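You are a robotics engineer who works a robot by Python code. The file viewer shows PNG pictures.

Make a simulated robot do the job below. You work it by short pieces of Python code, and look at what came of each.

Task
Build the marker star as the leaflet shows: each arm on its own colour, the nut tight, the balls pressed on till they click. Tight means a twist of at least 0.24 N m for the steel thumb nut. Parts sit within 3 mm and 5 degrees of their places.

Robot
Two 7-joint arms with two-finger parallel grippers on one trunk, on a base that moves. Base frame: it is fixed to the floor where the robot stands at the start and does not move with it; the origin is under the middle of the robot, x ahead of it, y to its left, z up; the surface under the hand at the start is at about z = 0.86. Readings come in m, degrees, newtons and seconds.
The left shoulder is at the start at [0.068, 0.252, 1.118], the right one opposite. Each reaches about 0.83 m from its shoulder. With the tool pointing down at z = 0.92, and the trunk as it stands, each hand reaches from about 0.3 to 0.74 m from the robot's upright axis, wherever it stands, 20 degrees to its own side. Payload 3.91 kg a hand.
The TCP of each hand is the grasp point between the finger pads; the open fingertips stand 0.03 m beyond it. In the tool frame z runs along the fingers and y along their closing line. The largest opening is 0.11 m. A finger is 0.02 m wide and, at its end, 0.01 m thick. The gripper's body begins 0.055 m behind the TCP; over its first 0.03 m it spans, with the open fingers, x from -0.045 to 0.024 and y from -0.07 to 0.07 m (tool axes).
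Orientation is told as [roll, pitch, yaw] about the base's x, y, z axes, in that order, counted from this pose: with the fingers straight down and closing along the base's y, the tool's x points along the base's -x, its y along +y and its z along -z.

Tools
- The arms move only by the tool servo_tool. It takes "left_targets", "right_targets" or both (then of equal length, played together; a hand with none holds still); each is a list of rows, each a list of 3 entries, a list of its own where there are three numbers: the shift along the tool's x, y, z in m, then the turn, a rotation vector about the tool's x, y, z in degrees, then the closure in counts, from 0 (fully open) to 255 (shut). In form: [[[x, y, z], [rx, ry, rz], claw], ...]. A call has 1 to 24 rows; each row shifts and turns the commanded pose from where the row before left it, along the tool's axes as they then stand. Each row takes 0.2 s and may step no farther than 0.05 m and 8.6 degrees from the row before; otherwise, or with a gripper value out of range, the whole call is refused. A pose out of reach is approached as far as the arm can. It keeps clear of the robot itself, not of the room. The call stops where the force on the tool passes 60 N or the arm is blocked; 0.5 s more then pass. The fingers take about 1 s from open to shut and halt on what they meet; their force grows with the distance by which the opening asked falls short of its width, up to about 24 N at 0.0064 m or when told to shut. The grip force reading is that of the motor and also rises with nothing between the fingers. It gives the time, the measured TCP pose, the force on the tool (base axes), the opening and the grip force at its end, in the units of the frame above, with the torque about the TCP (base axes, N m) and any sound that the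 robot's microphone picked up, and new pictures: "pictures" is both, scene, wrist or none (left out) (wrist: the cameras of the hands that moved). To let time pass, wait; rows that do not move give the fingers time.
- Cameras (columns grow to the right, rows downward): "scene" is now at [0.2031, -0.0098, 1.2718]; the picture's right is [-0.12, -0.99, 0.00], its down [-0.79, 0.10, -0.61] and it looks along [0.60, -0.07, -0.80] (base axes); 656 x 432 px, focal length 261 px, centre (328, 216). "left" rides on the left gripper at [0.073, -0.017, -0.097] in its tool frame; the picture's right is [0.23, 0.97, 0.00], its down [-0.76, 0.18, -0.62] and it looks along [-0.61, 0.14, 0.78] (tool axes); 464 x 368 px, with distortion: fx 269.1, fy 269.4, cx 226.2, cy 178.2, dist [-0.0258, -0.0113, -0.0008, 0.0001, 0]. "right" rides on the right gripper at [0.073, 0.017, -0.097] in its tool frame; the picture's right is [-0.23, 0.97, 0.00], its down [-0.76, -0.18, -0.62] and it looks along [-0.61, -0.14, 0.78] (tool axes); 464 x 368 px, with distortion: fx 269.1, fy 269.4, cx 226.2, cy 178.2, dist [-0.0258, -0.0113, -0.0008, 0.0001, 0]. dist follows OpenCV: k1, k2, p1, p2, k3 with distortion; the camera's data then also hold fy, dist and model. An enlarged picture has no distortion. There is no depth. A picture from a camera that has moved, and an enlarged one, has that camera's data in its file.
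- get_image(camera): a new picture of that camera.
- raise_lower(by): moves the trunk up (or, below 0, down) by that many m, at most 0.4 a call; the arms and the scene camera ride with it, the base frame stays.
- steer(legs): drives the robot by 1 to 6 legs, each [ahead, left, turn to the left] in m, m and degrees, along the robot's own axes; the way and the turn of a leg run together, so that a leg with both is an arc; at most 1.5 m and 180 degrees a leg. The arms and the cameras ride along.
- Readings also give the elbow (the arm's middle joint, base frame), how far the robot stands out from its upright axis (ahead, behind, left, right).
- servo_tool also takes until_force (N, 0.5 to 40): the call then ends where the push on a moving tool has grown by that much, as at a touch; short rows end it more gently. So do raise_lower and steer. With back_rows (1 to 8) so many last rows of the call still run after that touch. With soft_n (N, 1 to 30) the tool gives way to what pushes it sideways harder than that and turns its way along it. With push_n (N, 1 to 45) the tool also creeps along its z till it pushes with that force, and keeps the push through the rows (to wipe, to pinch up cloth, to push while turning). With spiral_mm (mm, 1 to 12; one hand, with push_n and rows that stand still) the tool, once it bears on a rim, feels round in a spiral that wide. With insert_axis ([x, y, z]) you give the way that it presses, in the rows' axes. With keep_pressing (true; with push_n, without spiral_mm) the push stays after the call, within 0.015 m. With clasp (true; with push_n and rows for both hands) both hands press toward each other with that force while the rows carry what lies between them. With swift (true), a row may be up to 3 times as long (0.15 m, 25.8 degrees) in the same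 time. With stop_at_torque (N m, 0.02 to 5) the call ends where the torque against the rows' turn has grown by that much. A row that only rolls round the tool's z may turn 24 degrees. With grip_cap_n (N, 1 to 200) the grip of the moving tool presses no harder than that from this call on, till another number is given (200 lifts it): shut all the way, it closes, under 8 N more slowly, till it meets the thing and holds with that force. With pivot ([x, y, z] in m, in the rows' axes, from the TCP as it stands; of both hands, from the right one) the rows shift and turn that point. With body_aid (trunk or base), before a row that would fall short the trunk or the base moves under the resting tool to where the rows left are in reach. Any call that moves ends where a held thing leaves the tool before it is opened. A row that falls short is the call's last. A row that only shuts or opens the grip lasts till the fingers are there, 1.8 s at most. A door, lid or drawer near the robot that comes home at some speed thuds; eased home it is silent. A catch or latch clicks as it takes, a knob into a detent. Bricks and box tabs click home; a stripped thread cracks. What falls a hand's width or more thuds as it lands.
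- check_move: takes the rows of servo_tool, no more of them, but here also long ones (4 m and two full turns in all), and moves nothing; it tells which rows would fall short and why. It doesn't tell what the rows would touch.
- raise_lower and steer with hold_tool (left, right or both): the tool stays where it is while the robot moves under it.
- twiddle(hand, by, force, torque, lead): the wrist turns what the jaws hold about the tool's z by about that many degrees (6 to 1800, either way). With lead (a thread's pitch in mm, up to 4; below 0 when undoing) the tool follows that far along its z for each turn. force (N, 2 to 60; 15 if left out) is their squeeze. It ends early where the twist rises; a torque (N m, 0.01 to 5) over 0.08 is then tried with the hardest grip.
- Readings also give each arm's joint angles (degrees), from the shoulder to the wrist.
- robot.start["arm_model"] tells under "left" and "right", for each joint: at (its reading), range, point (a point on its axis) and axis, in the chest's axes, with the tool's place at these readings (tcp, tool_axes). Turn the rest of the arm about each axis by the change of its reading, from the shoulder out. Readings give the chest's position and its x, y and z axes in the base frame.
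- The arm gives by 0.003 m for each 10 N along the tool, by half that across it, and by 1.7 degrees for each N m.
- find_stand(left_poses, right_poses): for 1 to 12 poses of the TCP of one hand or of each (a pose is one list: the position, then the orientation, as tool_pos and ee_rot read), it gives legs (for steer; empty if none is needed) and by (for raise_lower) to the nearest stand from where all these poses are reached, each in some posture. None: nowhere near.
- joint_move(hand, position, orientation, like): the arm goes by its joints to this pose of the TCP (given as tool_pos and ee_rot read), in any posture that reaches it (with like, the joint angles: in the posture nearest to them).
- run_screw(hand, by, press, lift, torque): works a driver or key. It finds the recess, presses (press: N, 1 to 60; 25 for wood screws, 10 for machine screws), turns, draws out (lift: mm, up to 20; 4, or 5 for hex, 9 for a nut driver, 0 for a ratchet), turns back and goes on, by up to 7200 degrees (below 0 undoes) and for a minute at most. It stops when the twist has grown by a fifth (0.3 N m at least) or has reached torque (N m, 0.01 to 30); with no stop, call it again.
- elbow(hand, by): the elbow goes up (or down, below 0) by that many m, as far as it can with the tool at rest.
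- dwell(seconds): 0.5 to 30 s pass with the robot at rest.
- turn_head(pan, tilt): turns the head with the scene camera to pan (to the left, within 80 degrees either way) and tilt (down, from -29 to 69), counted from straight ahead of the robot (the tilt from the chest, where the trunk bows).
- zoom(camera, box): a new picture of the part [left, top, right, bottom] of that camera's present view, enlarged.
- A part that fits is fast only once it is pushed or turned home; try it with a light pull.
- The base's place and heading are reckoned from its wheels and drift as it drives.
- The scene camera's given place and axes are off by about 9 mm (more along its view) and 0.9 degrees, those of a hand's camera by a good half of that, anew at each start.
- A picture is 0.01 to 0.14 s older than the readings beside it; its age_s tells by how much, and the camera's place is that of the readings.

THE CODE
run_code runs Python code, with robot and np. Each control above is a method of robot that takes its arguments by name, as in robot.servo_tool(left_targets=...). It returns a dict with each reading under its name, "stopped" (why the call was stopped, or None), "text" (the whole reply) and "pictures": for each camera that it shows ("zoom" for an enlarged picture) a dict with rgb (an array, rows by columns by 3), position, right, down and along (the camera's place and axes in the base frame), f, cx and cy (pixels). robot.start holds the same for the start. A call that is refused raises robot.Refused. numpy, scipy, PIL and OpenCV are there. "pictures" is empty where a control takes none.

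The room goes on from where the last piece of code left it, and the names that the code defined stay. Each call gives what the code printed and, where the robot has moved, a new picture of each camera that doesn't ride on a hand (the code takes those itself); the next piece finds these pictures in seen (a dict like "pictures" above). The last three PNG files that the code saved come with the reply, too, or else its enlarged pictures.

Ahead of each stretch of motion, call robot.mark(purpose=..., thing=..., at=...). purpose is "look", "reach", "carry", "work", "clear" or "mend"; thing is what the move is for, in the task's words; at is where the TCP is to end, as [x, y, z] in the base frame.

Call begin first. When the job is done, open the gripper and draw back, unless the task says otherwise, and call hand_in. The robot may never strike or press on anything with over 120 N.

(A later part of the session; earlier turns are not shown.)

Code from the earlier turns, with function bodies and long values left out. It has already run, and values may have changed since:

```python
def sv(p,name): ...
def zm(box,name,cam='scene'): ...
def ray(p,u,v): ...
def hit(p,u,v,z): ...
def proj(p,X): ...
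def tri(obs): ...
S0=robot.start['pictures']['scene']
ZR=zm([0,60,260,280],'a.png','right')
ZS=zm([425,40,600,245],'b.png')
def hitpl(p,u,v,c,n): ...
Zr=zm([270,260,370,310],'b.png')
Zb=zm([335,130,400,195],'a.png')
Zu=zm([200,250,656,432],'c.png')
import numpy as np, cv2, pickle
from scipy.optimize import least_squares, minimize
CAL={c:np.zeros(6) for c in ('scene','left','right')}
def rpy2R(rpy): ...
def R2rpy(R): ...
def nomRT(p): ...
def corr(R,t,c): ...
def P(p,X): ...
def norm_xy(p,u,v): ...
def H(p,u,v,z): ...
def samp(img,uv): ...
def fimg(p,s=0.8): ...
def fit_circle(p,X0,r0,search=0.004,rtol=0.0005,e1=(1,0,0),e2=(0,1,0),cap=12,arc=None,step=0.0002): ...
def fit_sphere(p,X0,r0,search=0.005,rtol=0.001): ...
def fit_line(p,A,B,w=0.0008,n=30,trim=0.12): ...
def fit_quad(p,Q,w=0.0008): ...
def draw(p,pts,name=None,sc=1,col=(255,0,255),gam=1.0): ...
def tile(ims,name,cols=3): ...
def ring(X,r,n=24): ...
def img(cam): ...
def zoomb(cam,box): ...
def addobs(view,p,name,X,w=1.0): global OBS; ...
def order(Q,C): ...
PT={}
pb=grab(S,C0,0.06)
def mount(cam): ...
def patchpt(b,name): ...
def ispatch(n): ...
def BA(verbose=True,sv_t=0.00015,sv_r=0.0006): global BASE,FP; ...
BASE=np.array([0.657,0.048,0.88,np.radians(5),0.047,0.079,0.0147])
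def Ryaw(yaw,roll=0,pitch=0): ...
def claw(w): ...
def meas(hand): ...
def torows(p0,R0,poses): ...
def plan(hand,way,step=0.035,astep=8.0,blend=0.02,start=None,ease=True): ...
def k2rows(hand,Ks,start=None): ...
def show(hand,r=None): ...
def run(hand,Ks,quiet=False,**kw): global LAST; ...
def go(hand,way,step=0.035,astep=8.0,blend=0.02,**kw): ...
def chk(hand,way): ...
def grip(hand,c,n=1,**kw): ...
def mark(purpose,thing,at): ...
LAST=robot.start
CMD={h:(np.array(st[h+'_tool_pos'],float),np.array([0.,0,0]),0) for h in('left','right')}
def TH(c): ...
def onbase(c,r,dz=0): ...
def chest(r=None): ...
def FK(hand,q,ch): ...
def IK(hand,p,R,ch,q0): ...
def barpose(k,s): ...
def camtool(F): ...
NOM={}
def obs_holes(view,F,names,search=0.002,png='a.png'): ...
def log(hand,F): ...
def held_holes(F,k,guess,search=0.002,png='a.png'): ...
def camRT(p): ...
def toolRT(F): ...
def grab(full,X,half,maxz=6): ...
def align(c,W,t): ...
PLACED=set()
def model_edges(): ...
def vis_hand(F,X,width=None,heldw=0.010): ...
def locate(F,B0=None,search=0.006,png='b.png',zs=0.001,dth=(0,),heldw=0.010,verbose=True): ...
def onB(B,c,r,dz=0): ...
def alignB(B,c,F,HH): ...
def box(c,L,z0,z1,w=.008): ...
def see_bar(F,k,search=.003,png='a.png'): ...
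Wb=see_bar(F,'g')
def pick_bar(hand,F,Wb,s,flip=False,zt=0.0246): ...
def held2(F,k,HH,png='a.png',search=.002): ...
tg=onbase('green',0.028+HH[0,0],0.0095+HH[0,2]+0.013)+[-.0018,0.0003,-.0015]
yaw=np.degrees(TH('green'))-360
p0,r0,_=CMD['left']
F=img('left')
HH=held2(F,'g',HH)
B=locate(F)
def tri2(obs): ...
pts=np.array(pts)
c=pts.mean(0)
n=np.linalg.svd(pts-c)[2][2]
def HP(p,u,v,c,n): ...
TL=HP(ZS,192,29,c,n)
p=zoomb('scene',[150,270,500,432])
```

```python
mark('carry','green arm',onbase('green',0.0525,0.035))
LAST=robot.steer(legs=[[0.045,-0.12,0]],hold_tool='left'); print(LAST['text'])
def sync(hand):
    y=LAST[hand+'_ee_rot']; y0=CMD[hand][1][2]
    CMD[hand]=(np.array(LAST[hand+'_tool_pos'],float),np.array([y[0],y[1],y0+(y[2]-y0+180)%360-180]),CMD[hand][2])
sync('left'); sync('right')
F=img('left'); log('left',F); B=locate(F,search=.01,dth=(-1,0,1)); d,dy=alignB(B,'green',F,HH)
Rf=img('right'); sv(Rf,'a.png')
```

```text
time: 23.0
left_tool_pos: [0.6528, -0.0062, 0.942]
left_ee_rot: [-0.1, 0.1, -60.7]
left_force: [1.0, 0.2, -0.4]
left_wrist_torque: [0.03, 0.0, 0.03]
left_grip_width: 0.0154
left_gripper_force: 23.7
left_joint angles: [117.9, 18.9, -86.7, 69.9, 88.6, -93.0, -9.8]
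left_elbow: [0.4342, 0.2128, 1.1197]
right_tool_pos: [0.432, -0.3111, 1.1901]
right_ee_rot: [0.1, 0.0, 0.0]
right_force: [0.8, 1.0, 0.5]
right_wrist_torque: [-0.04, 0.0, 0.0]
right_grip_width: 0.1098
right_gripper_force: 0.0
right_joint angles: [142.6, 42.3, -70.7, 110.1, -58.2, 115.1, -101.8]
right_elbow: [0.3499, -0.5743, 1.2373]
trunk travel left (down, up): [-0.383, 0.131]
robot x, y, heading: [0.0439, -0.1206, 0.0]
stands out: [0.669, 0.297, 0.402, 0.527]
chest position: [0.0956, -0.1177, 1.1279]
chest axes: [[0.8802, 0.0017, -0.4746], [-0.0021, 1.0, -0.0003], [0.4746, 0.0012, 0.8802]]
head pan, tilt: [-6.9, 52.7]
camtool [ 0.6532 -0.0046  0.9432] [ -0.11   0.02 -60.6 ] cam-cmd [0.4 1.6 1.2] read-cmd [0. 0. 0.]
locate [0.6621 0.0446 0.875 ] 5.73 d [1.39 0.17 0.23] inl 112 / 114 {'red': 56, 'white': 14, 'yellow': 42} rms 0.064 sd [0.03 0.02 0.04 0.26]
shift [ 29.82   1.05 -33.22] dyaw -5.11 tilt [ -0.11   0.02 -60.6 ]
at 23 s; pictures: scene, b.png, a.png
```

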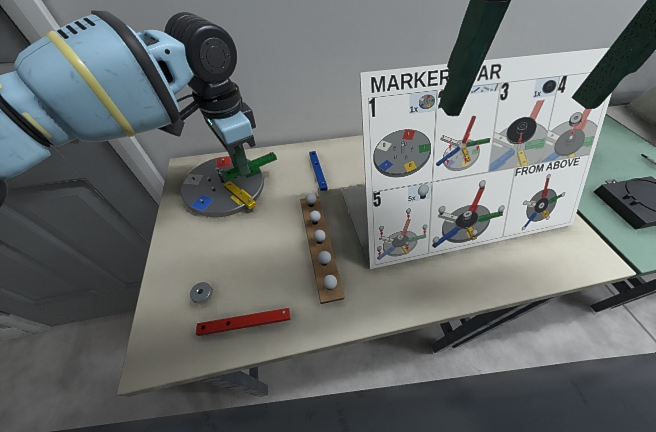

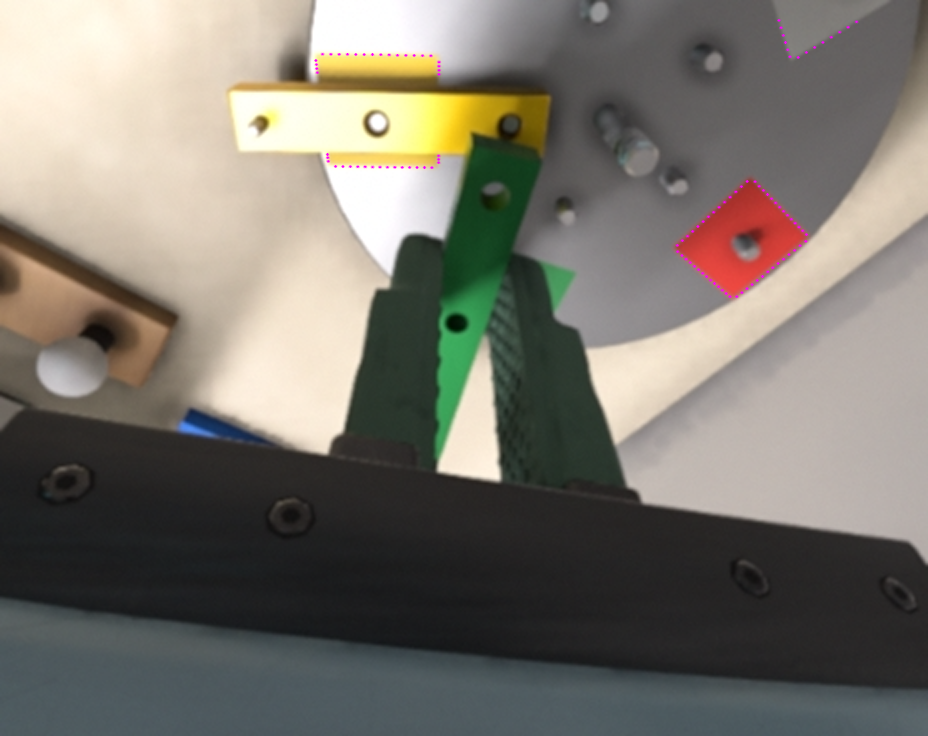

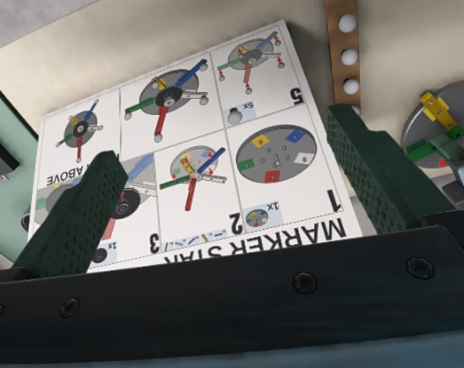

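```python
def precheck(hand,Ks):
    sub=Ks if len(Ks)<=24 else [Ks[i] for i in np.linspace(0,len(Ks)-1,24).round().astype(int)]
    t=robot.check_move(**{hand+'_targets':k2rows(hand,sub)})['text']
    if 'fall short' in t and 'would fall short' in t: raise RuntimeError(t)
    return t
def go(hand,way,step=0.035,astep=8.0,blend=0.02,**kw):
    Ks=plan(hand,way,step,astep,blend); precheck(hand,Ks); return run(hand,Ks,**kw)
p0,r0,_=CMD['left']; tg=p0+d+[0,0,.011]; rr=np.array([0,0,r0[2]+dy])
Ks=plan('left',[(tg+[0,0,.012],rr,255),(tg,rr,255)],step=.014); print(precheck('left',Ks)); run('left',Ks)
F=img('left'); log('left',F); B=locate(F,B,search=.003); d,dy=alignB(B,'green',F,HH)
zm([355,40,615,275],'a.png');
```

```text
every row is in reach
left t 24.1 pos [ 0.6832 -0.0021  0.9195] rot [0.0, 0.0, -65.6] cmd [ 0.6826 -0.0051  0.9198] [  0.    0.  -65.8] F [0.5, -0.3, -0.1] T [-0.02, -0.02, -0.03] w 0.0154 gf 24.4 stop None {"left joints allow a turn about the tool's z of": [150.0, -190.0]}
camtool [ 0.6842 -0.0029  0.9208] [  0.18  -0.11 -65.54] cam-cmd [1.5 2.3 1. ] read-cmd [ 0.6  3.  -0.3]
locate [0.6633 0.045  0.8747] 5.79 d [ 2.63  0.61 -0.04] inl 81 / 81 {'red': 56, 'yellow': 25} rms 0.022 sd [0.02 0.02 0.04 0.27]
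shift [ -0.02  -0.26 -11.02] dyaw -0.12 tilt [  0.18  -0.11 -65.54]
at 24 s; pictures: scene, b.png, a.png
```

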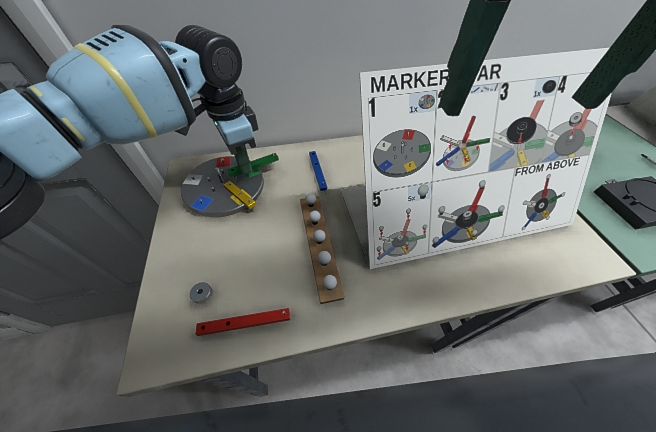

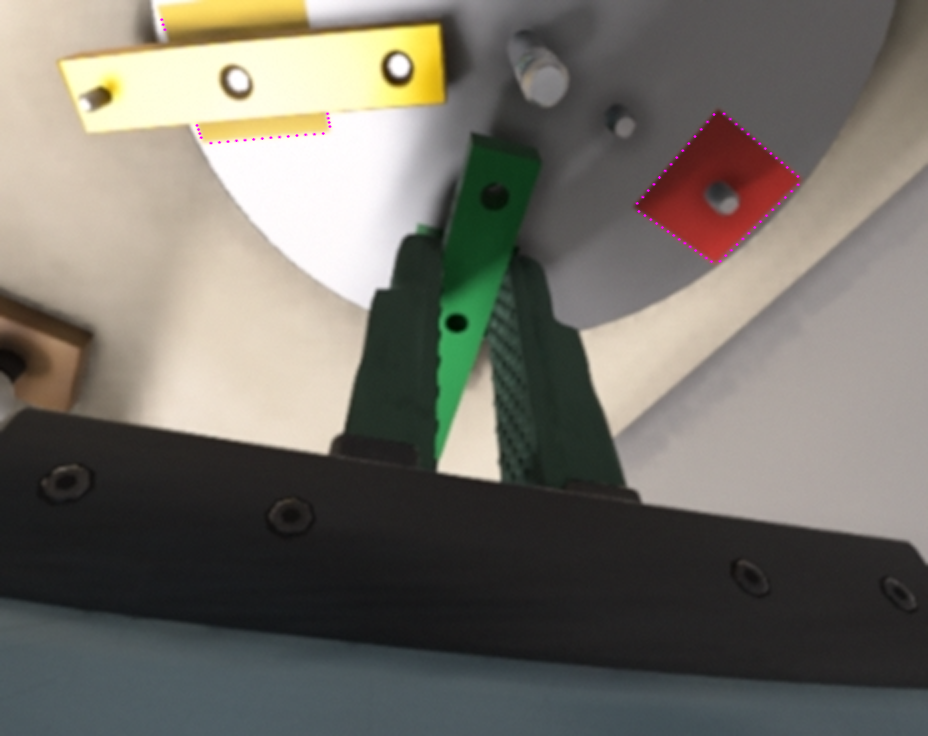

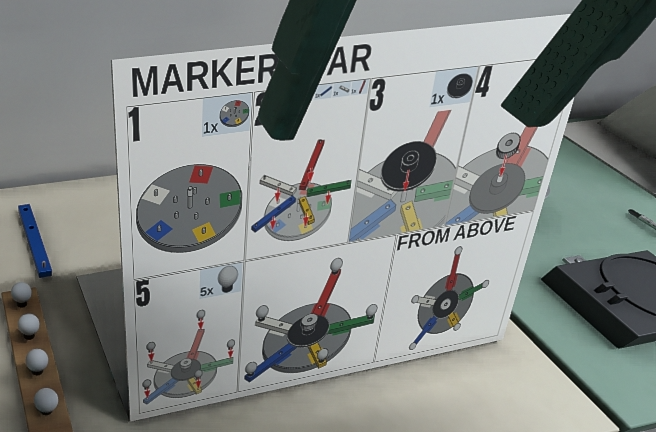

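```python
def insert(hand,d,dy,gain=0.7,extra=0.0012,force=6):
    p0,r0,c=CMD[hand]; dd=np.array([d[0],d[1],0])*gain; D=-d[2]+extra
    zs=np.r_[.001,np.linspace(.001,D,int(np.ceil(D/.003))+1)[1:]]
    return run(hand,[np.r_[p0+dd+[0,0,-z],r0+[0,0,dy],c] for z in zs],until_force=force)
r=insert('left',d,dy)
F=img('left'); log('left',F); B=locate(F,B,search=.002,png=None); HH2=held2(F,'g',HH); d,dy=alignB(B,'green',F,HH)
S=img('scene'); sv(grab(S,onbase('green',0.06,0.005),0.03),'b.png')
```

```text
left t 25.6 pos [ 0.6827 -0.0035  0.9095] rot [0.0, 0.0, -65.6] cmd [ 0.6826 -0.0053  0.9076] [  0.    0.  -65.9] F [0.7, 0.6, 1.1] T [0.04, -0.03, -0.03] w 0.0154 gf 23.7 stop None {"left joints allow a turn about the tool's z of": [150.0, -190.0]}
camtool [ 0.6831 -0.0033  0.9094] [  0.06  -0.08 -65.58] cam-cmd [0.5 2.  1.9] read-cmd [0.1 1.8 1.9]
locate [0.6623 0.0448 0.8744] 5.76 d [ 1.66  0.41 -0.36] inl 85 / 85 {'red': 56, 'yellow': 29} rms 0.047 sd [0.03 0.02 0.04 0.27]
hole [24.45  0.5  25.57] [0.0033 0.     1.    ]
hole [-11.53   0.16  25.57] [0.0033 0.     1.    ]
spacing 0.03599
scaled [[24.43, 0.51, 25.62], [-11.56, 0.17, 25.62]]
shift [0.11 0.01 0.03] dyaw -0.1 tilt [  0.06  -0.08 -65.58]
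at 26 s; pictures: scene, a.png, b.png
```

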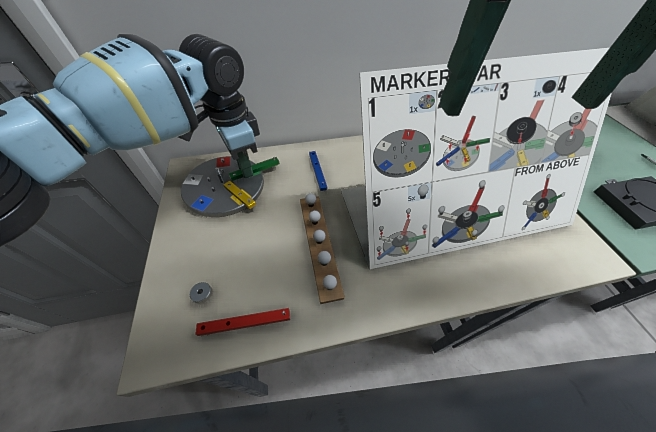

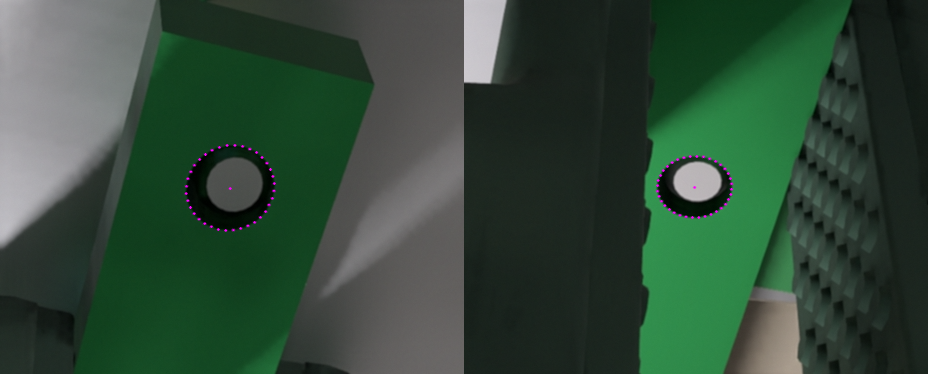

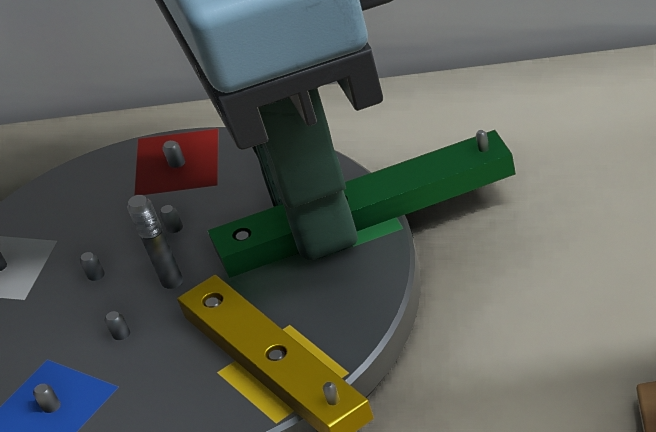

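```python
PLACED.add('green')
z=PT['ri'][2]; print('red len',np.linalg.norm(H(Zr,45.5,229.5,z)-H(Zr,584,143.5,z)))
Zb['view']='S0'; print('blue len',np.linalg.norm(H(Zb,236,50,z)-H(Zb,343,266,z)))
o=fit_circle(pb,BASE[:3],.083,.0004,.002); print('base top r',o[:4])
DW=np.array([0.0018,0.0004,0])
p0,r0,_=CMD['left']; c=claw(.034)
g,yaw=barpose('r',0.030); print(g,yaw)
way=[(p0+[0,0,.04],r0[2],c),(np.array([g[0]+.012,g[1],.95]),yaw+1,c),(np.array([g[0],g[1]-.001,.915]),yaw,c)]
print(precheck('left',plan('left',way+[(np.array([g[0],g[1],.89]),yaw,c),(np.array([g[0],g[1],.95]),yaw,c),(onbase('red',.058,.08)+DW,6,c),(onbase('red',.058,.034)+DW,6,c)])))
mark('clear','green arm',p0+[0,0,.04])
grip('left',c)
mark('reach','red arm',[g[0],g[1],0.893])
go('left',way)
F=img('left'); log('left',F); Wb=see_bar(F,'r',.004)
```

```text
red len 0.13659202445014368
blue len 0.12280021812863555
base top r (array([0.6605, 0.0444, 0.8747]), np.float64(0.0830613475162393), np.float64(9.497446699402996e-05), np.float64(0.8194444444444444))
[0.3675 0.0061 0.8682] -86.41923106232773
every row is in reach
left t 26.1 pos [ 0.6829 -0.0034  0.9071] rot [-0.1, 0.0, -65.9] cmd [ 0.6826 -0.0053  0.9076] [  0.    0.  -65.9] F [-0.5, 0.1, -0.3] T [-0.04, 0.0, 0.05] w 0.0346 gf 0.1 stop None {'left_mean force': [0.49, 0.48, 0.84], 'right_mean force': [-0.25, -0.07, -0.17], "left joints allow a turn about the tool's z of": [150.0, -190.0]}
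left t 29.0 pos [0.3657 0.0056 0.9143] rot [0.1, 0.2, -86.2] cmd [0.3675 0.0051 0.915 ] [  0.    0.  -86.4] F [-0.2, -0.1, -0.4] T [0.02, 0.02, 0.02] w 0.0346 gf 0.0 stop None {"left joints allow a turn about the tool's z of": [180.0, -160.0]}
camtool [0.3679 0.0042 0.9142] [ -0.     0.13 -86.19] cam-cmd [ 0.4 -0.9 -0.8] read-cmd [-1.8  0.5 -0.7]
ri [ 0.9  -1.08  0.  ] [0.0034 0.     0.9583]
ro [ 0.78 -0.78  0.  ] [0.0033 0.     1.    ]
at 29 s; pictures: scene, a.png
```

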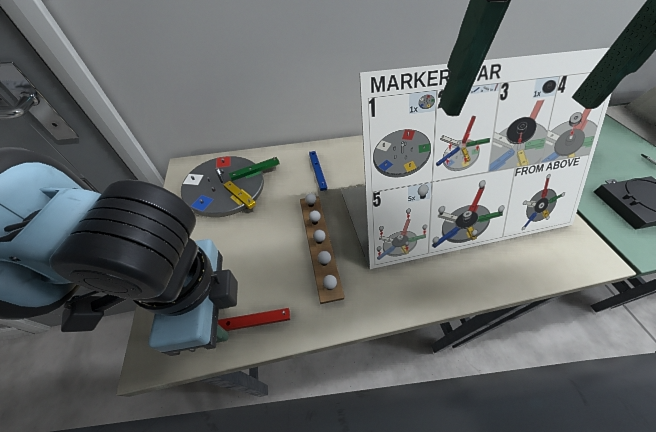

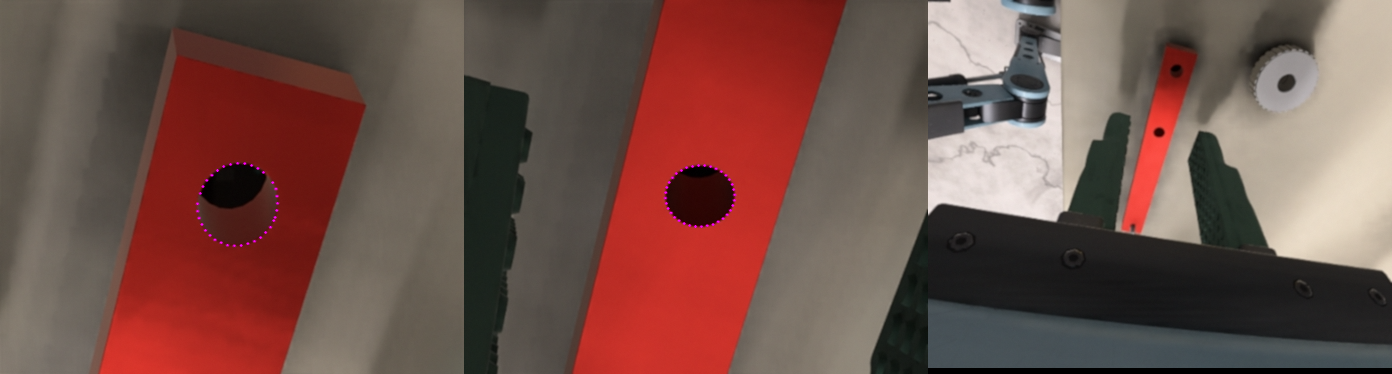

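```python
p=zoomb('left',[0,0,200,160]); 
pn=grab(F,PT['nut'],.025); o=fit_circle(pn,PT['nut'],.0045,.003); print(o[:4]); addobs('L5',F,'nut',o[0],.5)
for n,X in zip(('ri','ro'),Wb): addobs('L5',F,n,X,.5)
tile([p['rgb'],pn['rgb']],'a.png')
for uv in[(240,200),(250,60),(290,100),(20,250)]: print([H(p,*uv,z).round(2) for z in(0,.2,.4,.6)])
S=img('scene'); sv(grab(S,onbase('green',0.04,0.005),0.06),'b.png')
```

```text
(array([0.4205, 0.0471, 0.873 ]), np.float64(0.004678709181307165), np.float64(2.9928259085377615e-05), np.float64(0.8611111111111112))
[array([-0.02, -0.39,  0.  ]), array([ 0.06, -0.3 ,  0.2 ]), array([ 0.13, -0.21,  0.4 ]), array([ 0.2 , -0.12,  0.6 ])]
[array([-0.  , -0.17,  0.  ]), array([ 0.07, -0.13,  0.2 ]), array([ 0.13, -0.08,  0.4 ]), array([ 0.2 , -0.03,  0.6 ])]
[array([ 0.06, -0.21,  0.  ]), array([ 0.11, -0.16,  0.2 ]), array([ 0.17, -0.1 ,  0.4 ]), array([ 0.23, -0.04,  0.6 ])]
[array([-0.39, -0.6 ,  0.  ]), array([-0.25, -0.47,  0.2 ]), array([-0.1 , -0.33,  0.4 ]), array([ 0.05, -0.2 ,  0.6 ])]
at 29 s; pictures: a.png, b.png
```

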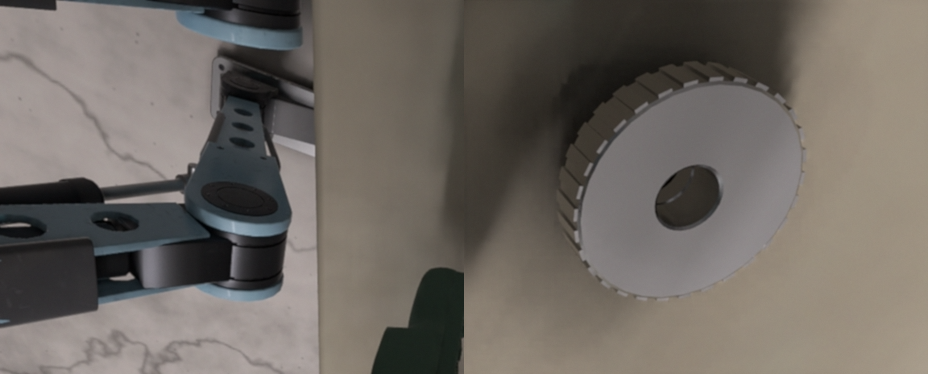

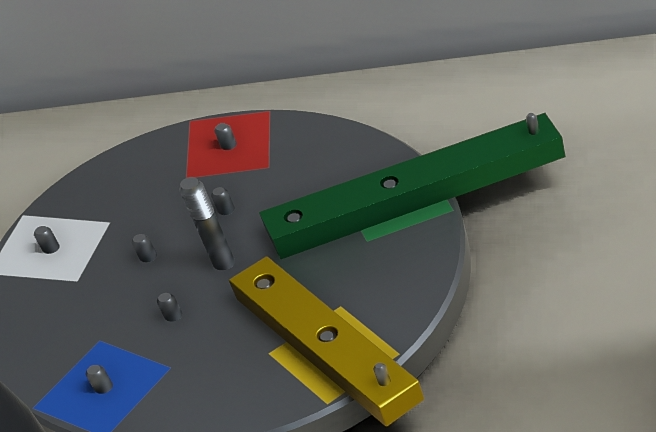

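```python
HH=pick_bar('left',F,Wb,0.032,zt=0.0245)
F=img('left'); log('left',F); HH=held2(F,'r',HH,png=None)
assert 0.012<LAST['left_grip_width']<0.018
tg=onbase('red',0.028+HH[0,0],0.0095+HH[0,2]+0.014)+[.001,-0.0012,-.0008]; yaw=np.degrees(TH('red'))
mark('carry','red arm',tg-[0,0,.014])
p0,r0,_=CMD['left']
go('left',[(p0+[0,0,.04],r0[2],255),(np.array([.52,.03,.975]),-35,255),(np.r_[tg[:2],.972],yaw,255),(tg,yaw,255)],step=.033)
F=img('left'); log('left',F); HH=held2(F,'r',HH); B=locate(F); d,dy=alignB(B,'red',F,HH)
```

```text
corr [  0.5  -1.1 -21.5] -0.39
left t 30.2 pos [0.3671 0.0053 0.8938] rot [0.0, 0.2, -86.8] cmd [0.368  0.004  0.8935] [  0.    0.  -86.8] F [0.4, -0.5, -0.4] T [-0.05, 0.02, 0.01] w 0.0157 gf 23.4 stop None {"left joints allow a turn about the tool's z of": [180.0, -160.0]}
camtool [0.3678 0.0046 0.8936] [  0.04   0.06 -86.75] cam-cmd [-0.2  0.6  0.2] read-cmd [-0.9  1.3  0.3]
hole [30.94 -0.06 24.5 ] [0.0033 0.     0.9444]
hole [-4.66 -0.02 24.5 ] [0.0033 0.     1.    ]
spacing 0.0356
scaled [[30.51, 0.16, 25.82], [-5.49, 0.2, 25.82]]
left t 33.9 pos [0.7179 0.0511 0.927 ] rot [-0.1, 0.9, 5.8] cmd [0.7199 0.0491 0.9233] [0.  0.  5.8] F [-9.4, -2.1, 5.9] T [-0.05, 0.4, 0.02] w 0.0158 gf 23.7 stop None {"left joints allow a turn about the tool's z of": [210.0, -130.0]}
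camtool [0.718  0.049  0.9278] [0.06 0.68 5.88] cam-cmd [-1.9 -0.2  4.5] read-cmd [-2.   2.   3.7]
hole [32.15 -1.79 25.82] [0.004  0.     0.1389]
hole [-5.96 -2.12 25.82] [0.0036 0.     0.0972]
spacing 0.03811
scaled [[34.19, -2.77, 19.24], [-1.81, -3.08, 19.24]]
locate [0.6631 0.0454 0.8746] 5.76 d [ 2.4   1.03 -0.11] inl 78 / 81 {'white': 56, 'green': 22} rms 0.043 sd [0.02 0.03 0.05 0.29]
shift [  6.83   5.75 -24.58] dyaw 0.37 tilt [0.06 0.68 5.88]
at 34 s; pictures: scene, a.png, b.png
```

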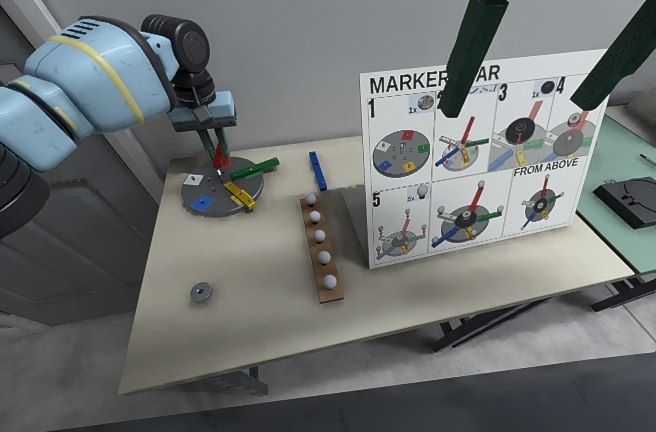

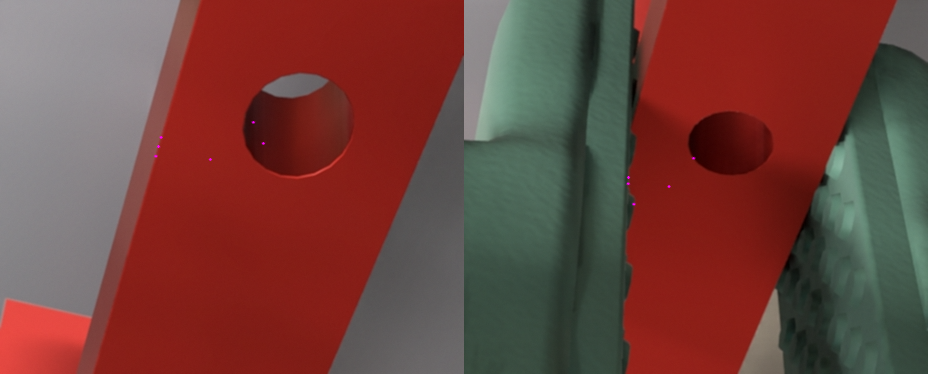

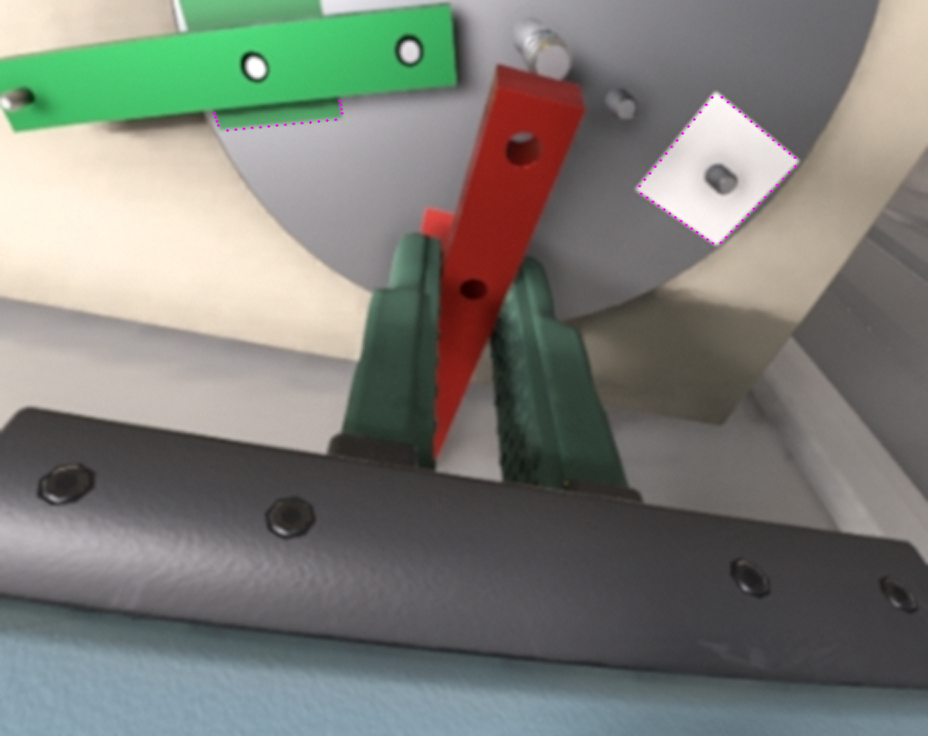

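```python
S=img('scene'); ps=grab(S,onbase('red',0.09,0.02),0.05); sv(ps,'a.png')
p1=zoomb('left',[165,15,345,160]); p2=zoomb('left',[150,120,310,248]); p3=zoomb('left',[290,130,464,280]); tile([p1['rgb'],p2['rgb'],p3['rgb']],'b.png')
sv(zoomb('scene',[60,0,420,240]),'c.png'); print(LAST['text'])
```

```text
time: 33.9
left_tool_pos: [0.7179, 0.0511, 0.927]
left_ee_rot: [-0.1, 0.9, 5.8]
left_force: [-9.4, -2.1, 5.9]
left_wrist_torque: [-0.05, 0.4, 0.02]
left_grip_width: 0.0158
left_gripper_force: 23.7
left_joint angles: [116.2, 13.5, -85.3, 44.9, 86.1, -92.2, 36.9]
left_elbow: [0.441, 0.1827, 1.1094]
right_tool_pos: [0.4302, -0.3121, 1.1907]
right_ee_rot: [0.1, 0.0, 0.0]
right_force: [0.1, -0.2, -0.1]
right_wrist_torque: [0.01, 0.04, 0.01]
right_grip_width: 0.1098
right_gripper_force: 0.0
right_joint angles: [142.3, 42.4, -70.8, 110.3, -58.3, 114.9, -101.9]
right_elbow: [0.3524, -0.5732, 1.2378]
left joints allow a turn about the tool's z of: [210.0, -130.0]
trunk travel left (down, up): [-0.383, 0.131]
robot x, y, heading: [0.0441, -0.1207, 0.0]
stands out: [0.726, 0.297, 0.37, 0.528]
chest position: [0.0939, -0.1194, 1.1299]
chest axes: [[0.8816, 0.0019, -0.472], [-0.0021, 1.0, 0.0002], [0.472, 0.0008, 0.8816]]
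head pan, tilt: [-6.9, 52.7]
at 34 s; pictures: a.png, b.png, c.png
```

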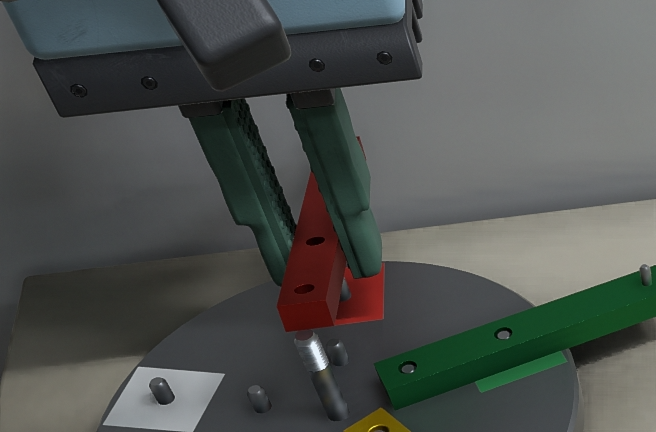

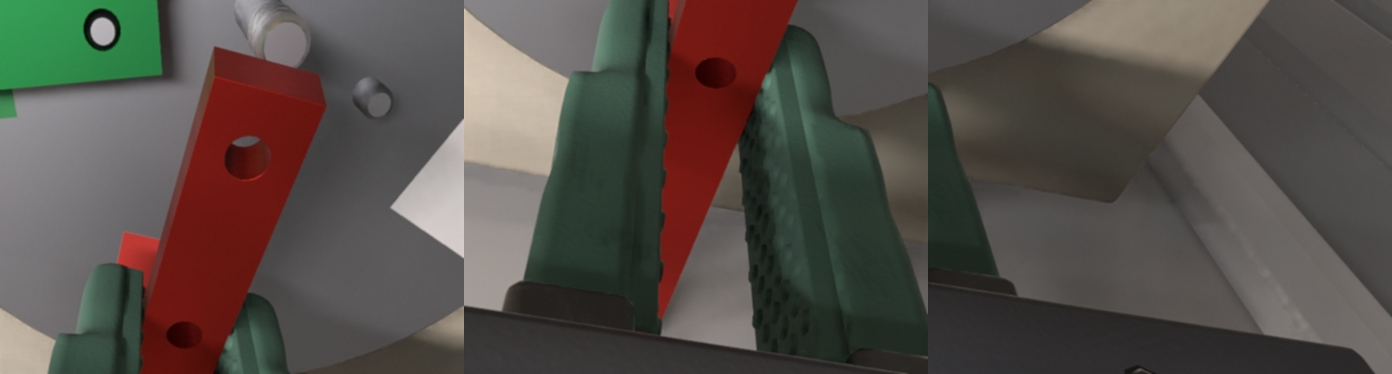

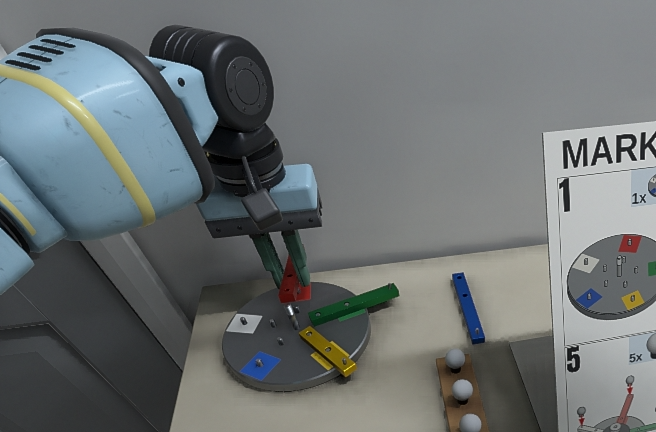

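```python
Bs=locate(S,search=.01,dth=(-.5,0,.5),png=None)
Rt,t=toolRT(F)
def barpt(x,s,l,dz):
    # x: inner hole top (tool x,y,z), pitch; s along the bar, l lateral (tool y), dz down
    u=np.array([-np.cos(x[3]),0,-np.sin(x[3])]); w=np.array([-np.sin(x[3]),0,np.cos(x[3])]); return t+Rt@(x[:3]+u*s+w*dz+[0,l,0])
ob=[(p1,(0,0,0),(247.5,158)),(p1,(.036,0,0),(184,335)),(p1,(-.01,-.008,0),(215,78)),(p1,(-.01,.008,0),(325,105)),(p1,(-.01,-.008,.01),(214,46)),(p1,(-.01,.008,.01),(319,72))]
def res(x):
    r=[P(p,barpt(x,*q))[0]-uv for p,q,uv in ob]
    r+=[P(ps,barpt(x,*q)+Bs[:3]-B[:3])[0]-uv for q,uv in[((0,0,0),(304,289)),((.036,0,0),(316,241))]]
    return np.concatenate(r)
s=least_squares(res,[.04,0,.02,.2],x_scale=[1e-3]*3+[1e-2]); x=s.x; print(x,np.degrees(x[3]),s.fun.round(1))
tip=barpt(x,.1266,0,.01); nW=np.array([np.cos(np.radians(5.6)),np.sin(np.radians(5.6)),0]); print('tip',tip,'wall dist from centre',(tip-B[:3])@nW)
print('table back edge',(H(p3,187,201,.858)-B[:3])@nW,(H(F,0,148,.858)-B[:3])@nW)
draw(ps,[[barpt(x,s_,l,dz)+Bs[:3]-B[:3] for s_ in(-.01,.1266) for l in(-.008,.008) for dz in(0,.01)]],'a.png',2)
XB=x
```

```text
locate [0.6614 0.0438 0.8756] 5.66 d [ 0.7  -0.6   0.87] inl 186 / 256 {'red': 21, 'white': 56, 'blue': 52, 'yellow': 39, 'green': 18} rms 0.096 sd [0.11 0.05 0.11 0.22]
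[ 0.0406  0.0004  0.0087 -0.2044] -11.713248774868262 [-0.6  0.4  0.6 -0.6 -1.3 -1.7  1.4  0.7 -0.6 -0.5 -0.2  1.7 -0.4  0.3
 -1.5  0.5]
tip [0.7983 0.0577 0.8826] wall dist from centre 0.13578106581892485
table back edge 0.11960945239005263 0.12200880987705405
at 34 s; pictures: a.png
```

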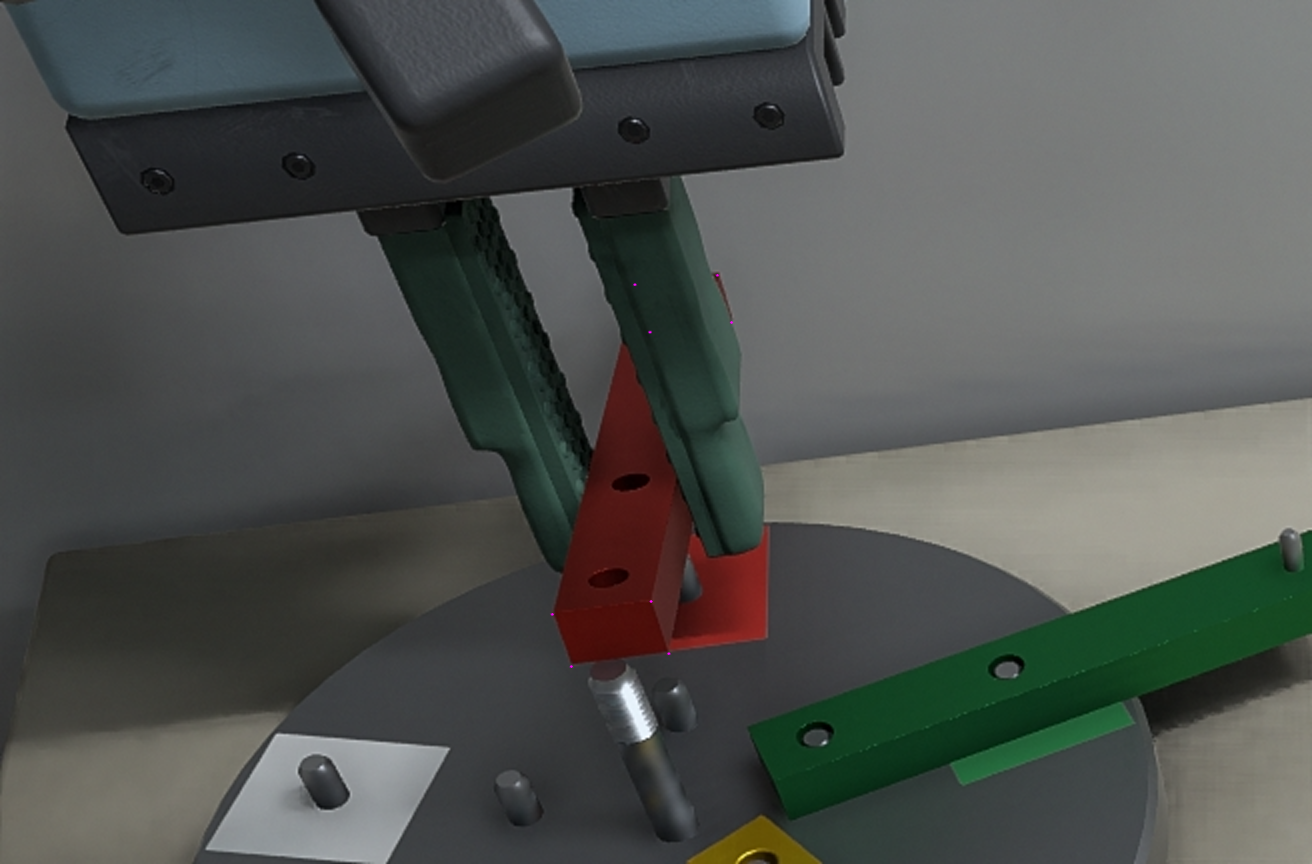

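```python
WALL=(B[:3]@nW)+0.138; print(WALL)
p0,r0,_=CMD['left']; dst=np.array([.40,-.03,.8925])
mark('mend','red arm',dst)
Ks=[np.r_[p0-nW*a+[0,0,b],r0,255] for a,b in[(.004,.005),(.008,.014),(.014,.032)]]
k=Ks[-1]
Ks+=plan('left',[(p0-nW*.025+[0,0,.062],r0,255),(np.array([.52,.0,.98]),r0,255),(dst+[0,0,.06],r0,255),(dst+[0,0,.018],r0,255)],step=.033,start=(k[:3],k[3:6],255))
print(precheck('left',Ks)); run('left',Ks)
F=img('left'); log('left',F); S=img('scene'); tile([F['rgb'],grab(S,dst+[.02,0,-.02],.06)['rgb']],'a.png'); Bs=locate(S,search=.004)
```

```text
0.8023452638494246
every row is in reach
left t 37.4 pos [ 0.4007 -0.0293  0.913 ] rot [-0.1, 0.1, 5.7] cmd [ 0.4    -0.03    0.9105] [0.  0.  5.8] F [-0.4, 0.2, -1.3] T [-0.02, 0.04, -0.02] w 0.0155 gf 23.9 stop None {"left joints allow a turn about the tool's z of": [270.0, -70.0]}
camtool [ 0.4019 -0.0293  0.9137] [-0.13 -0.05  5.87] cam-cmd [1.9 0.7 3.2] read-cmd [0.7 0.7 2.5]
locate [0.6616 0.0437 0.8754] 5.65 d [ 0.9  -0.7   0.68] inl 76 / 256 {'red': 24, 'white': 3, 'blue': 0, 'yellow': 31, 'green': 18} rms 0.096 sd [0.2  0.08 0.19 0.4 ]
at 37 s; pictures: scene, a.png, b.png
```

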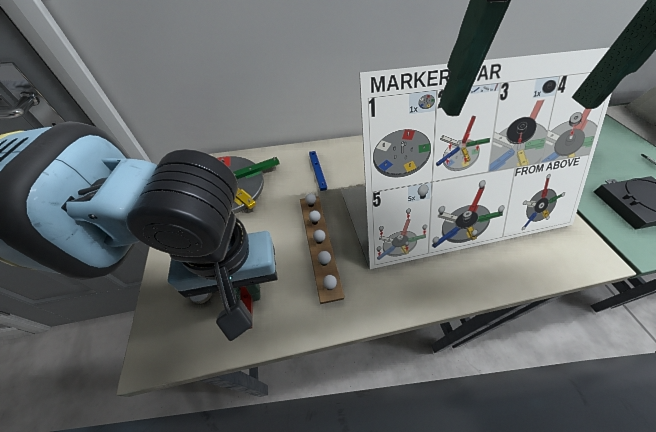

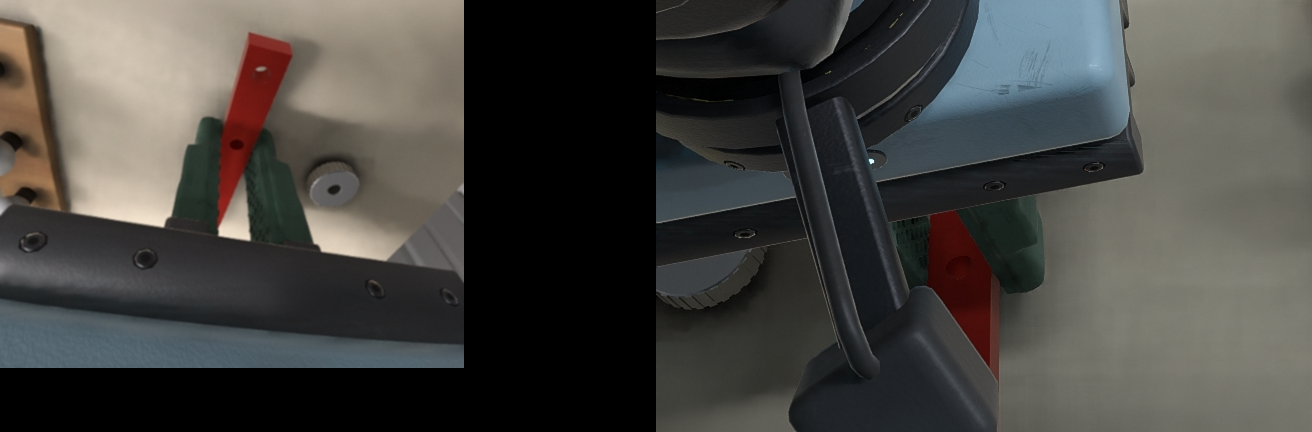

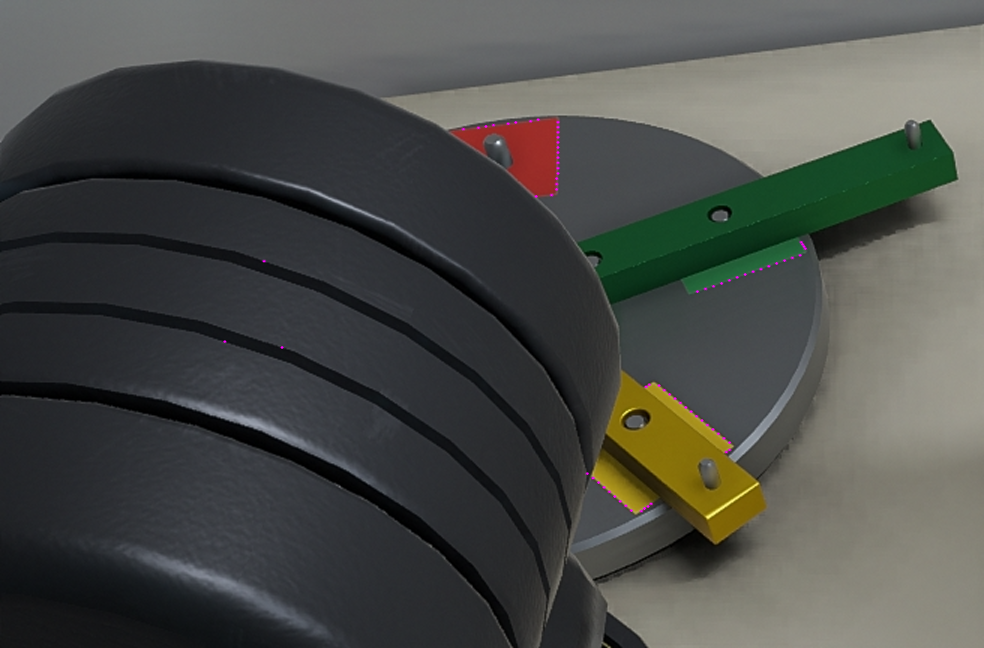

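```python
p0,r0,_=CMD['left']; c=claw(.034)
r=run('left',[np.r_[p0-[0,0,z],r0,255] for z in(.005,.010,.015,.019,.0215)],until_force=8)
if r['stopped']: sync('left')
grip('left',c)
F=img('left'); log('left',F); sv(F,'c.png'); Rt,t=toolRT(F)
PT['ri2']=np.r_[(t+Rt@[.042,0,.023])[:2],.8682]; PT['ro2']=np.r_[(t+Rt@[.006,0,.023])[:2],.8682]
RED=[fit_circle(grab(F,PT[n],.012),PT[n],.0033,.004) for n in('ri2','ro2')]; print([o[:4] for o in RED])
p0,r0,_=CMD['left']; tg=np.r_[BASE[:2]+[.001,-.001],.9205]
mark('reach','base (its stud)',tg)
go('left',[(p0+[0,0,.04],r0,c),(np.array([.55,.02,.985]),-55,c),(tg+[0,0,.055],-84.4,c),(tg+[0,0,.03],-84.4,c)])
F=img('left'); log('left',F); B=locate(F,heldw=0); Rt,t=toolRT(F); print(B[:3]-t)
```

```text
left t 38.9 pos [ 0.3995 -0.0287  0.8911] rot [-0.1, -0.4, 5.8] cmd [ 0.4   -0.03   0.889] [0.  0.  5.8] F [-0.3, 0.1, 2.5] T [0.05, -0.2, 0.02] w 0.0155 gf 23.9 stop None {"left joints allow a turn about the tool's z of": [270.0, -70.0]}
left t 39.5 pos [ 0.4001 -0.0295  0.89  ] rot [0.1, 0.1, 5.8] cmd [ 0.4   -0.03   0.889] [0.  0.  5.8] F [0.1, -0.3, 0.1] T [-0.03, 0.0, -0.02] w 0.0342 gf 0.1 stop None {'left_mean force': [-0.57, -0.15, 0.87], 'right_mean force': [-0.28, 0.06, -0.15], "left joints allow a turn about the tool's z of": [270.0, -70.0]}
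camtool [ 0.4007 -0.0297  0.8903] [ 0.06 -0.07  5.86] cam-cmd [0.7 0.3 1.3] read-cmd [0.1 0.5 1. ]
[(array([ 0.3576, -0.0338,  0.8682]), np.float64(0.0033611047229095596), np.float64(2.5852666615535662e-05), np.float64(0.9861111111111112)), (array([ 0.3932, -0.0303,  0.8682]), np.float64(0.003351036204407539), np.float64(2.289969186661619e-05), np.float64(0.9722222222222222))]
left t 42.7 pos [0.6614 0.0451 0.9527] rot [0.0, 0.1, -84.2] cmd [0.6617 0.0434 0.9505] [  0.    0.  -84.4] F [0.8, -0.1, 0.3] T [0.0, -0.01, -0.01] w 0.0342 gf 0.0 stop None {"left joints allow a turn about the tool's z of": [130.0, -210.0]}
camtool [0.6629 0.0449 0.9522] [ -0.03  -0.06 -84.14] cam-cmd [1.2 1.5 1.7] read-cmd [-0.3  1.7  2.2]
locate [0.6624 0.0442 0.8743] 5.84 d [ 1.68 -0.23 -0.47] inl 177 / 179 {'red': 44, 'white': 28, 'blue': 35, 'yellow': 28, 'green': 42} rms 0.06 sd [0.02 0.02 0.03 0.2 ]
[-0.0006 -0.0007 -0.0779]
at 43 s; pictures: scene, c.png, b.png
```

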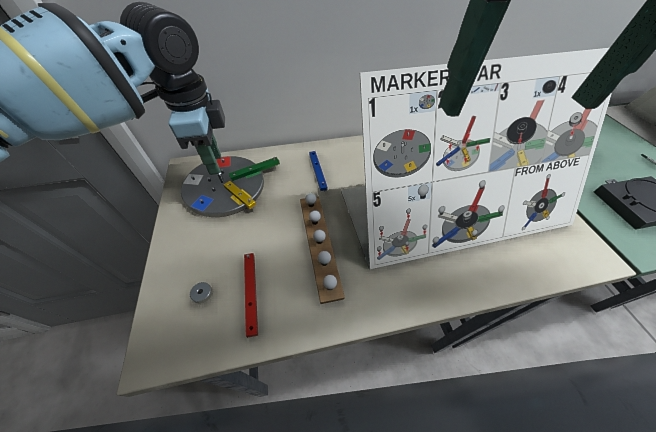

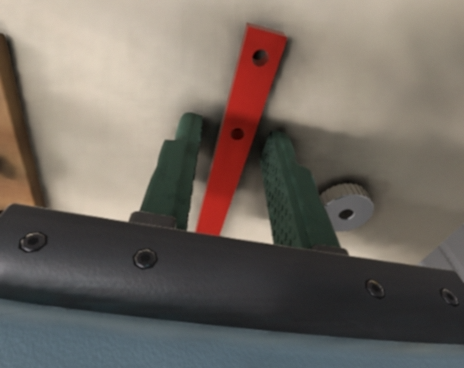

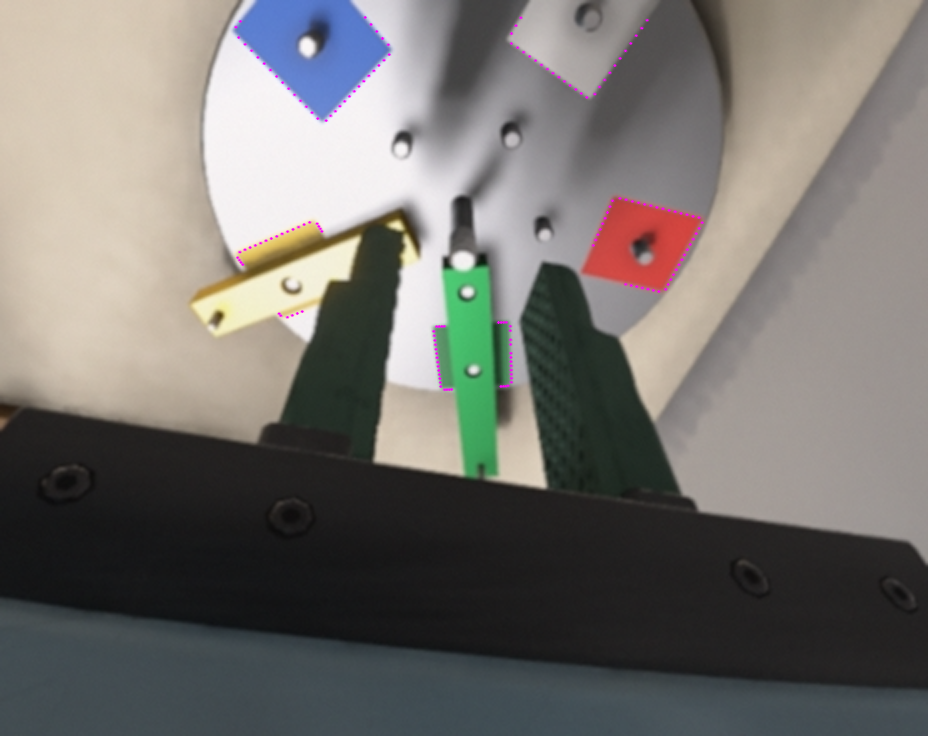

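```python
pst=grab(F,B[:3]+[0,0,.03],.02)
for h in(.034,.036,.038,.040):
    o=fit_circle(pst,B[:3]+[0,0,h],.0032,.002); print(h,((o[0]-B[:3])*1e3).round(2),np.round(o[1:4],4))
p0,r0,c=CMD['left']; tg=p0+(B[:3]-t)+[0,0,.046]
run('left',plan('left',[(tg,r0,c)],step=.014)+[np.r_[tg,r0,255]])
end=tg-nW*.044+[0,0,.002]
mark('work','base, drawn clear of the wall',end)
r=run('left',[np.r_[tg+[0,0,.002]-nW*s,r0,255] for s in np.r_[.001,.003,np.linspace(.006,.044,10)]],until_force=28)
F=img('left'); log('left',F); Rt,t=toolRT(F); B=locate(F,np.r_[t[:2],B[2:]],dth=(-4,-2,0,2,4),heldw=0); print(B[:3]-t)
```

```text
0.034 [ 0.84 -1.95 34.  ] [0.0031 0.     1.    ]
0.036 [ 0.45 -0.93 36.  ] [0.0031 0.     1.    ]
0.038 [ 0.07  0.08 38.  ] [0.003 0.    1.   ]
0.04 [-0.32  1.09 40.  ] [0.003 0.    1.   ]
left t 44.4 pos [0.6601 0.0441 0.9199] rot [0.1, 0.0, -84.2] cmd [0.6611 0.0427 0.9186] [  0.    0.  -84.4] F [0.1, -0.1, -0.3] T [0.04, -0.03, 0.0] w 0.0076 gf 24.4 stop None {"left joints allow a turn about the tool's z of": [130.0, -210.0]}
left t 47.2 pos [0.6213 0.0413 0.9193] rot [0.0, -0.1, -83.9] cmd [0.6173 0.0384 0.9206] [  0.    0.  -84.4] F [11.3, 0.4, -7.0] T [0.01, 0.0, 0.0] w 0.0077 gf 24.3 stop None {"left joints allow a turn about the tool's z of": [140.0, -200.0]}
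camtool [0.6235 0.0418 0.9188] [  0.18  -0.06 -83.85] cam-cmd [ 6.2  3.4 -1.8] read-cmd [ 4.   2.9 -1.3]
locate [0.6237 0.0417 0.8735] 6.37 d [-36.98  -2.73  -1.22] inl 164 / 172 {'red': 56, 'white': 32, 'blue': 40, 'yellow': 36} rms 0.056 sd [0.02 0.02 0.03 0.19]
[ 0.0002 -0.0001 -0.0453]
at 47 s; pictures: scene, b.png
```

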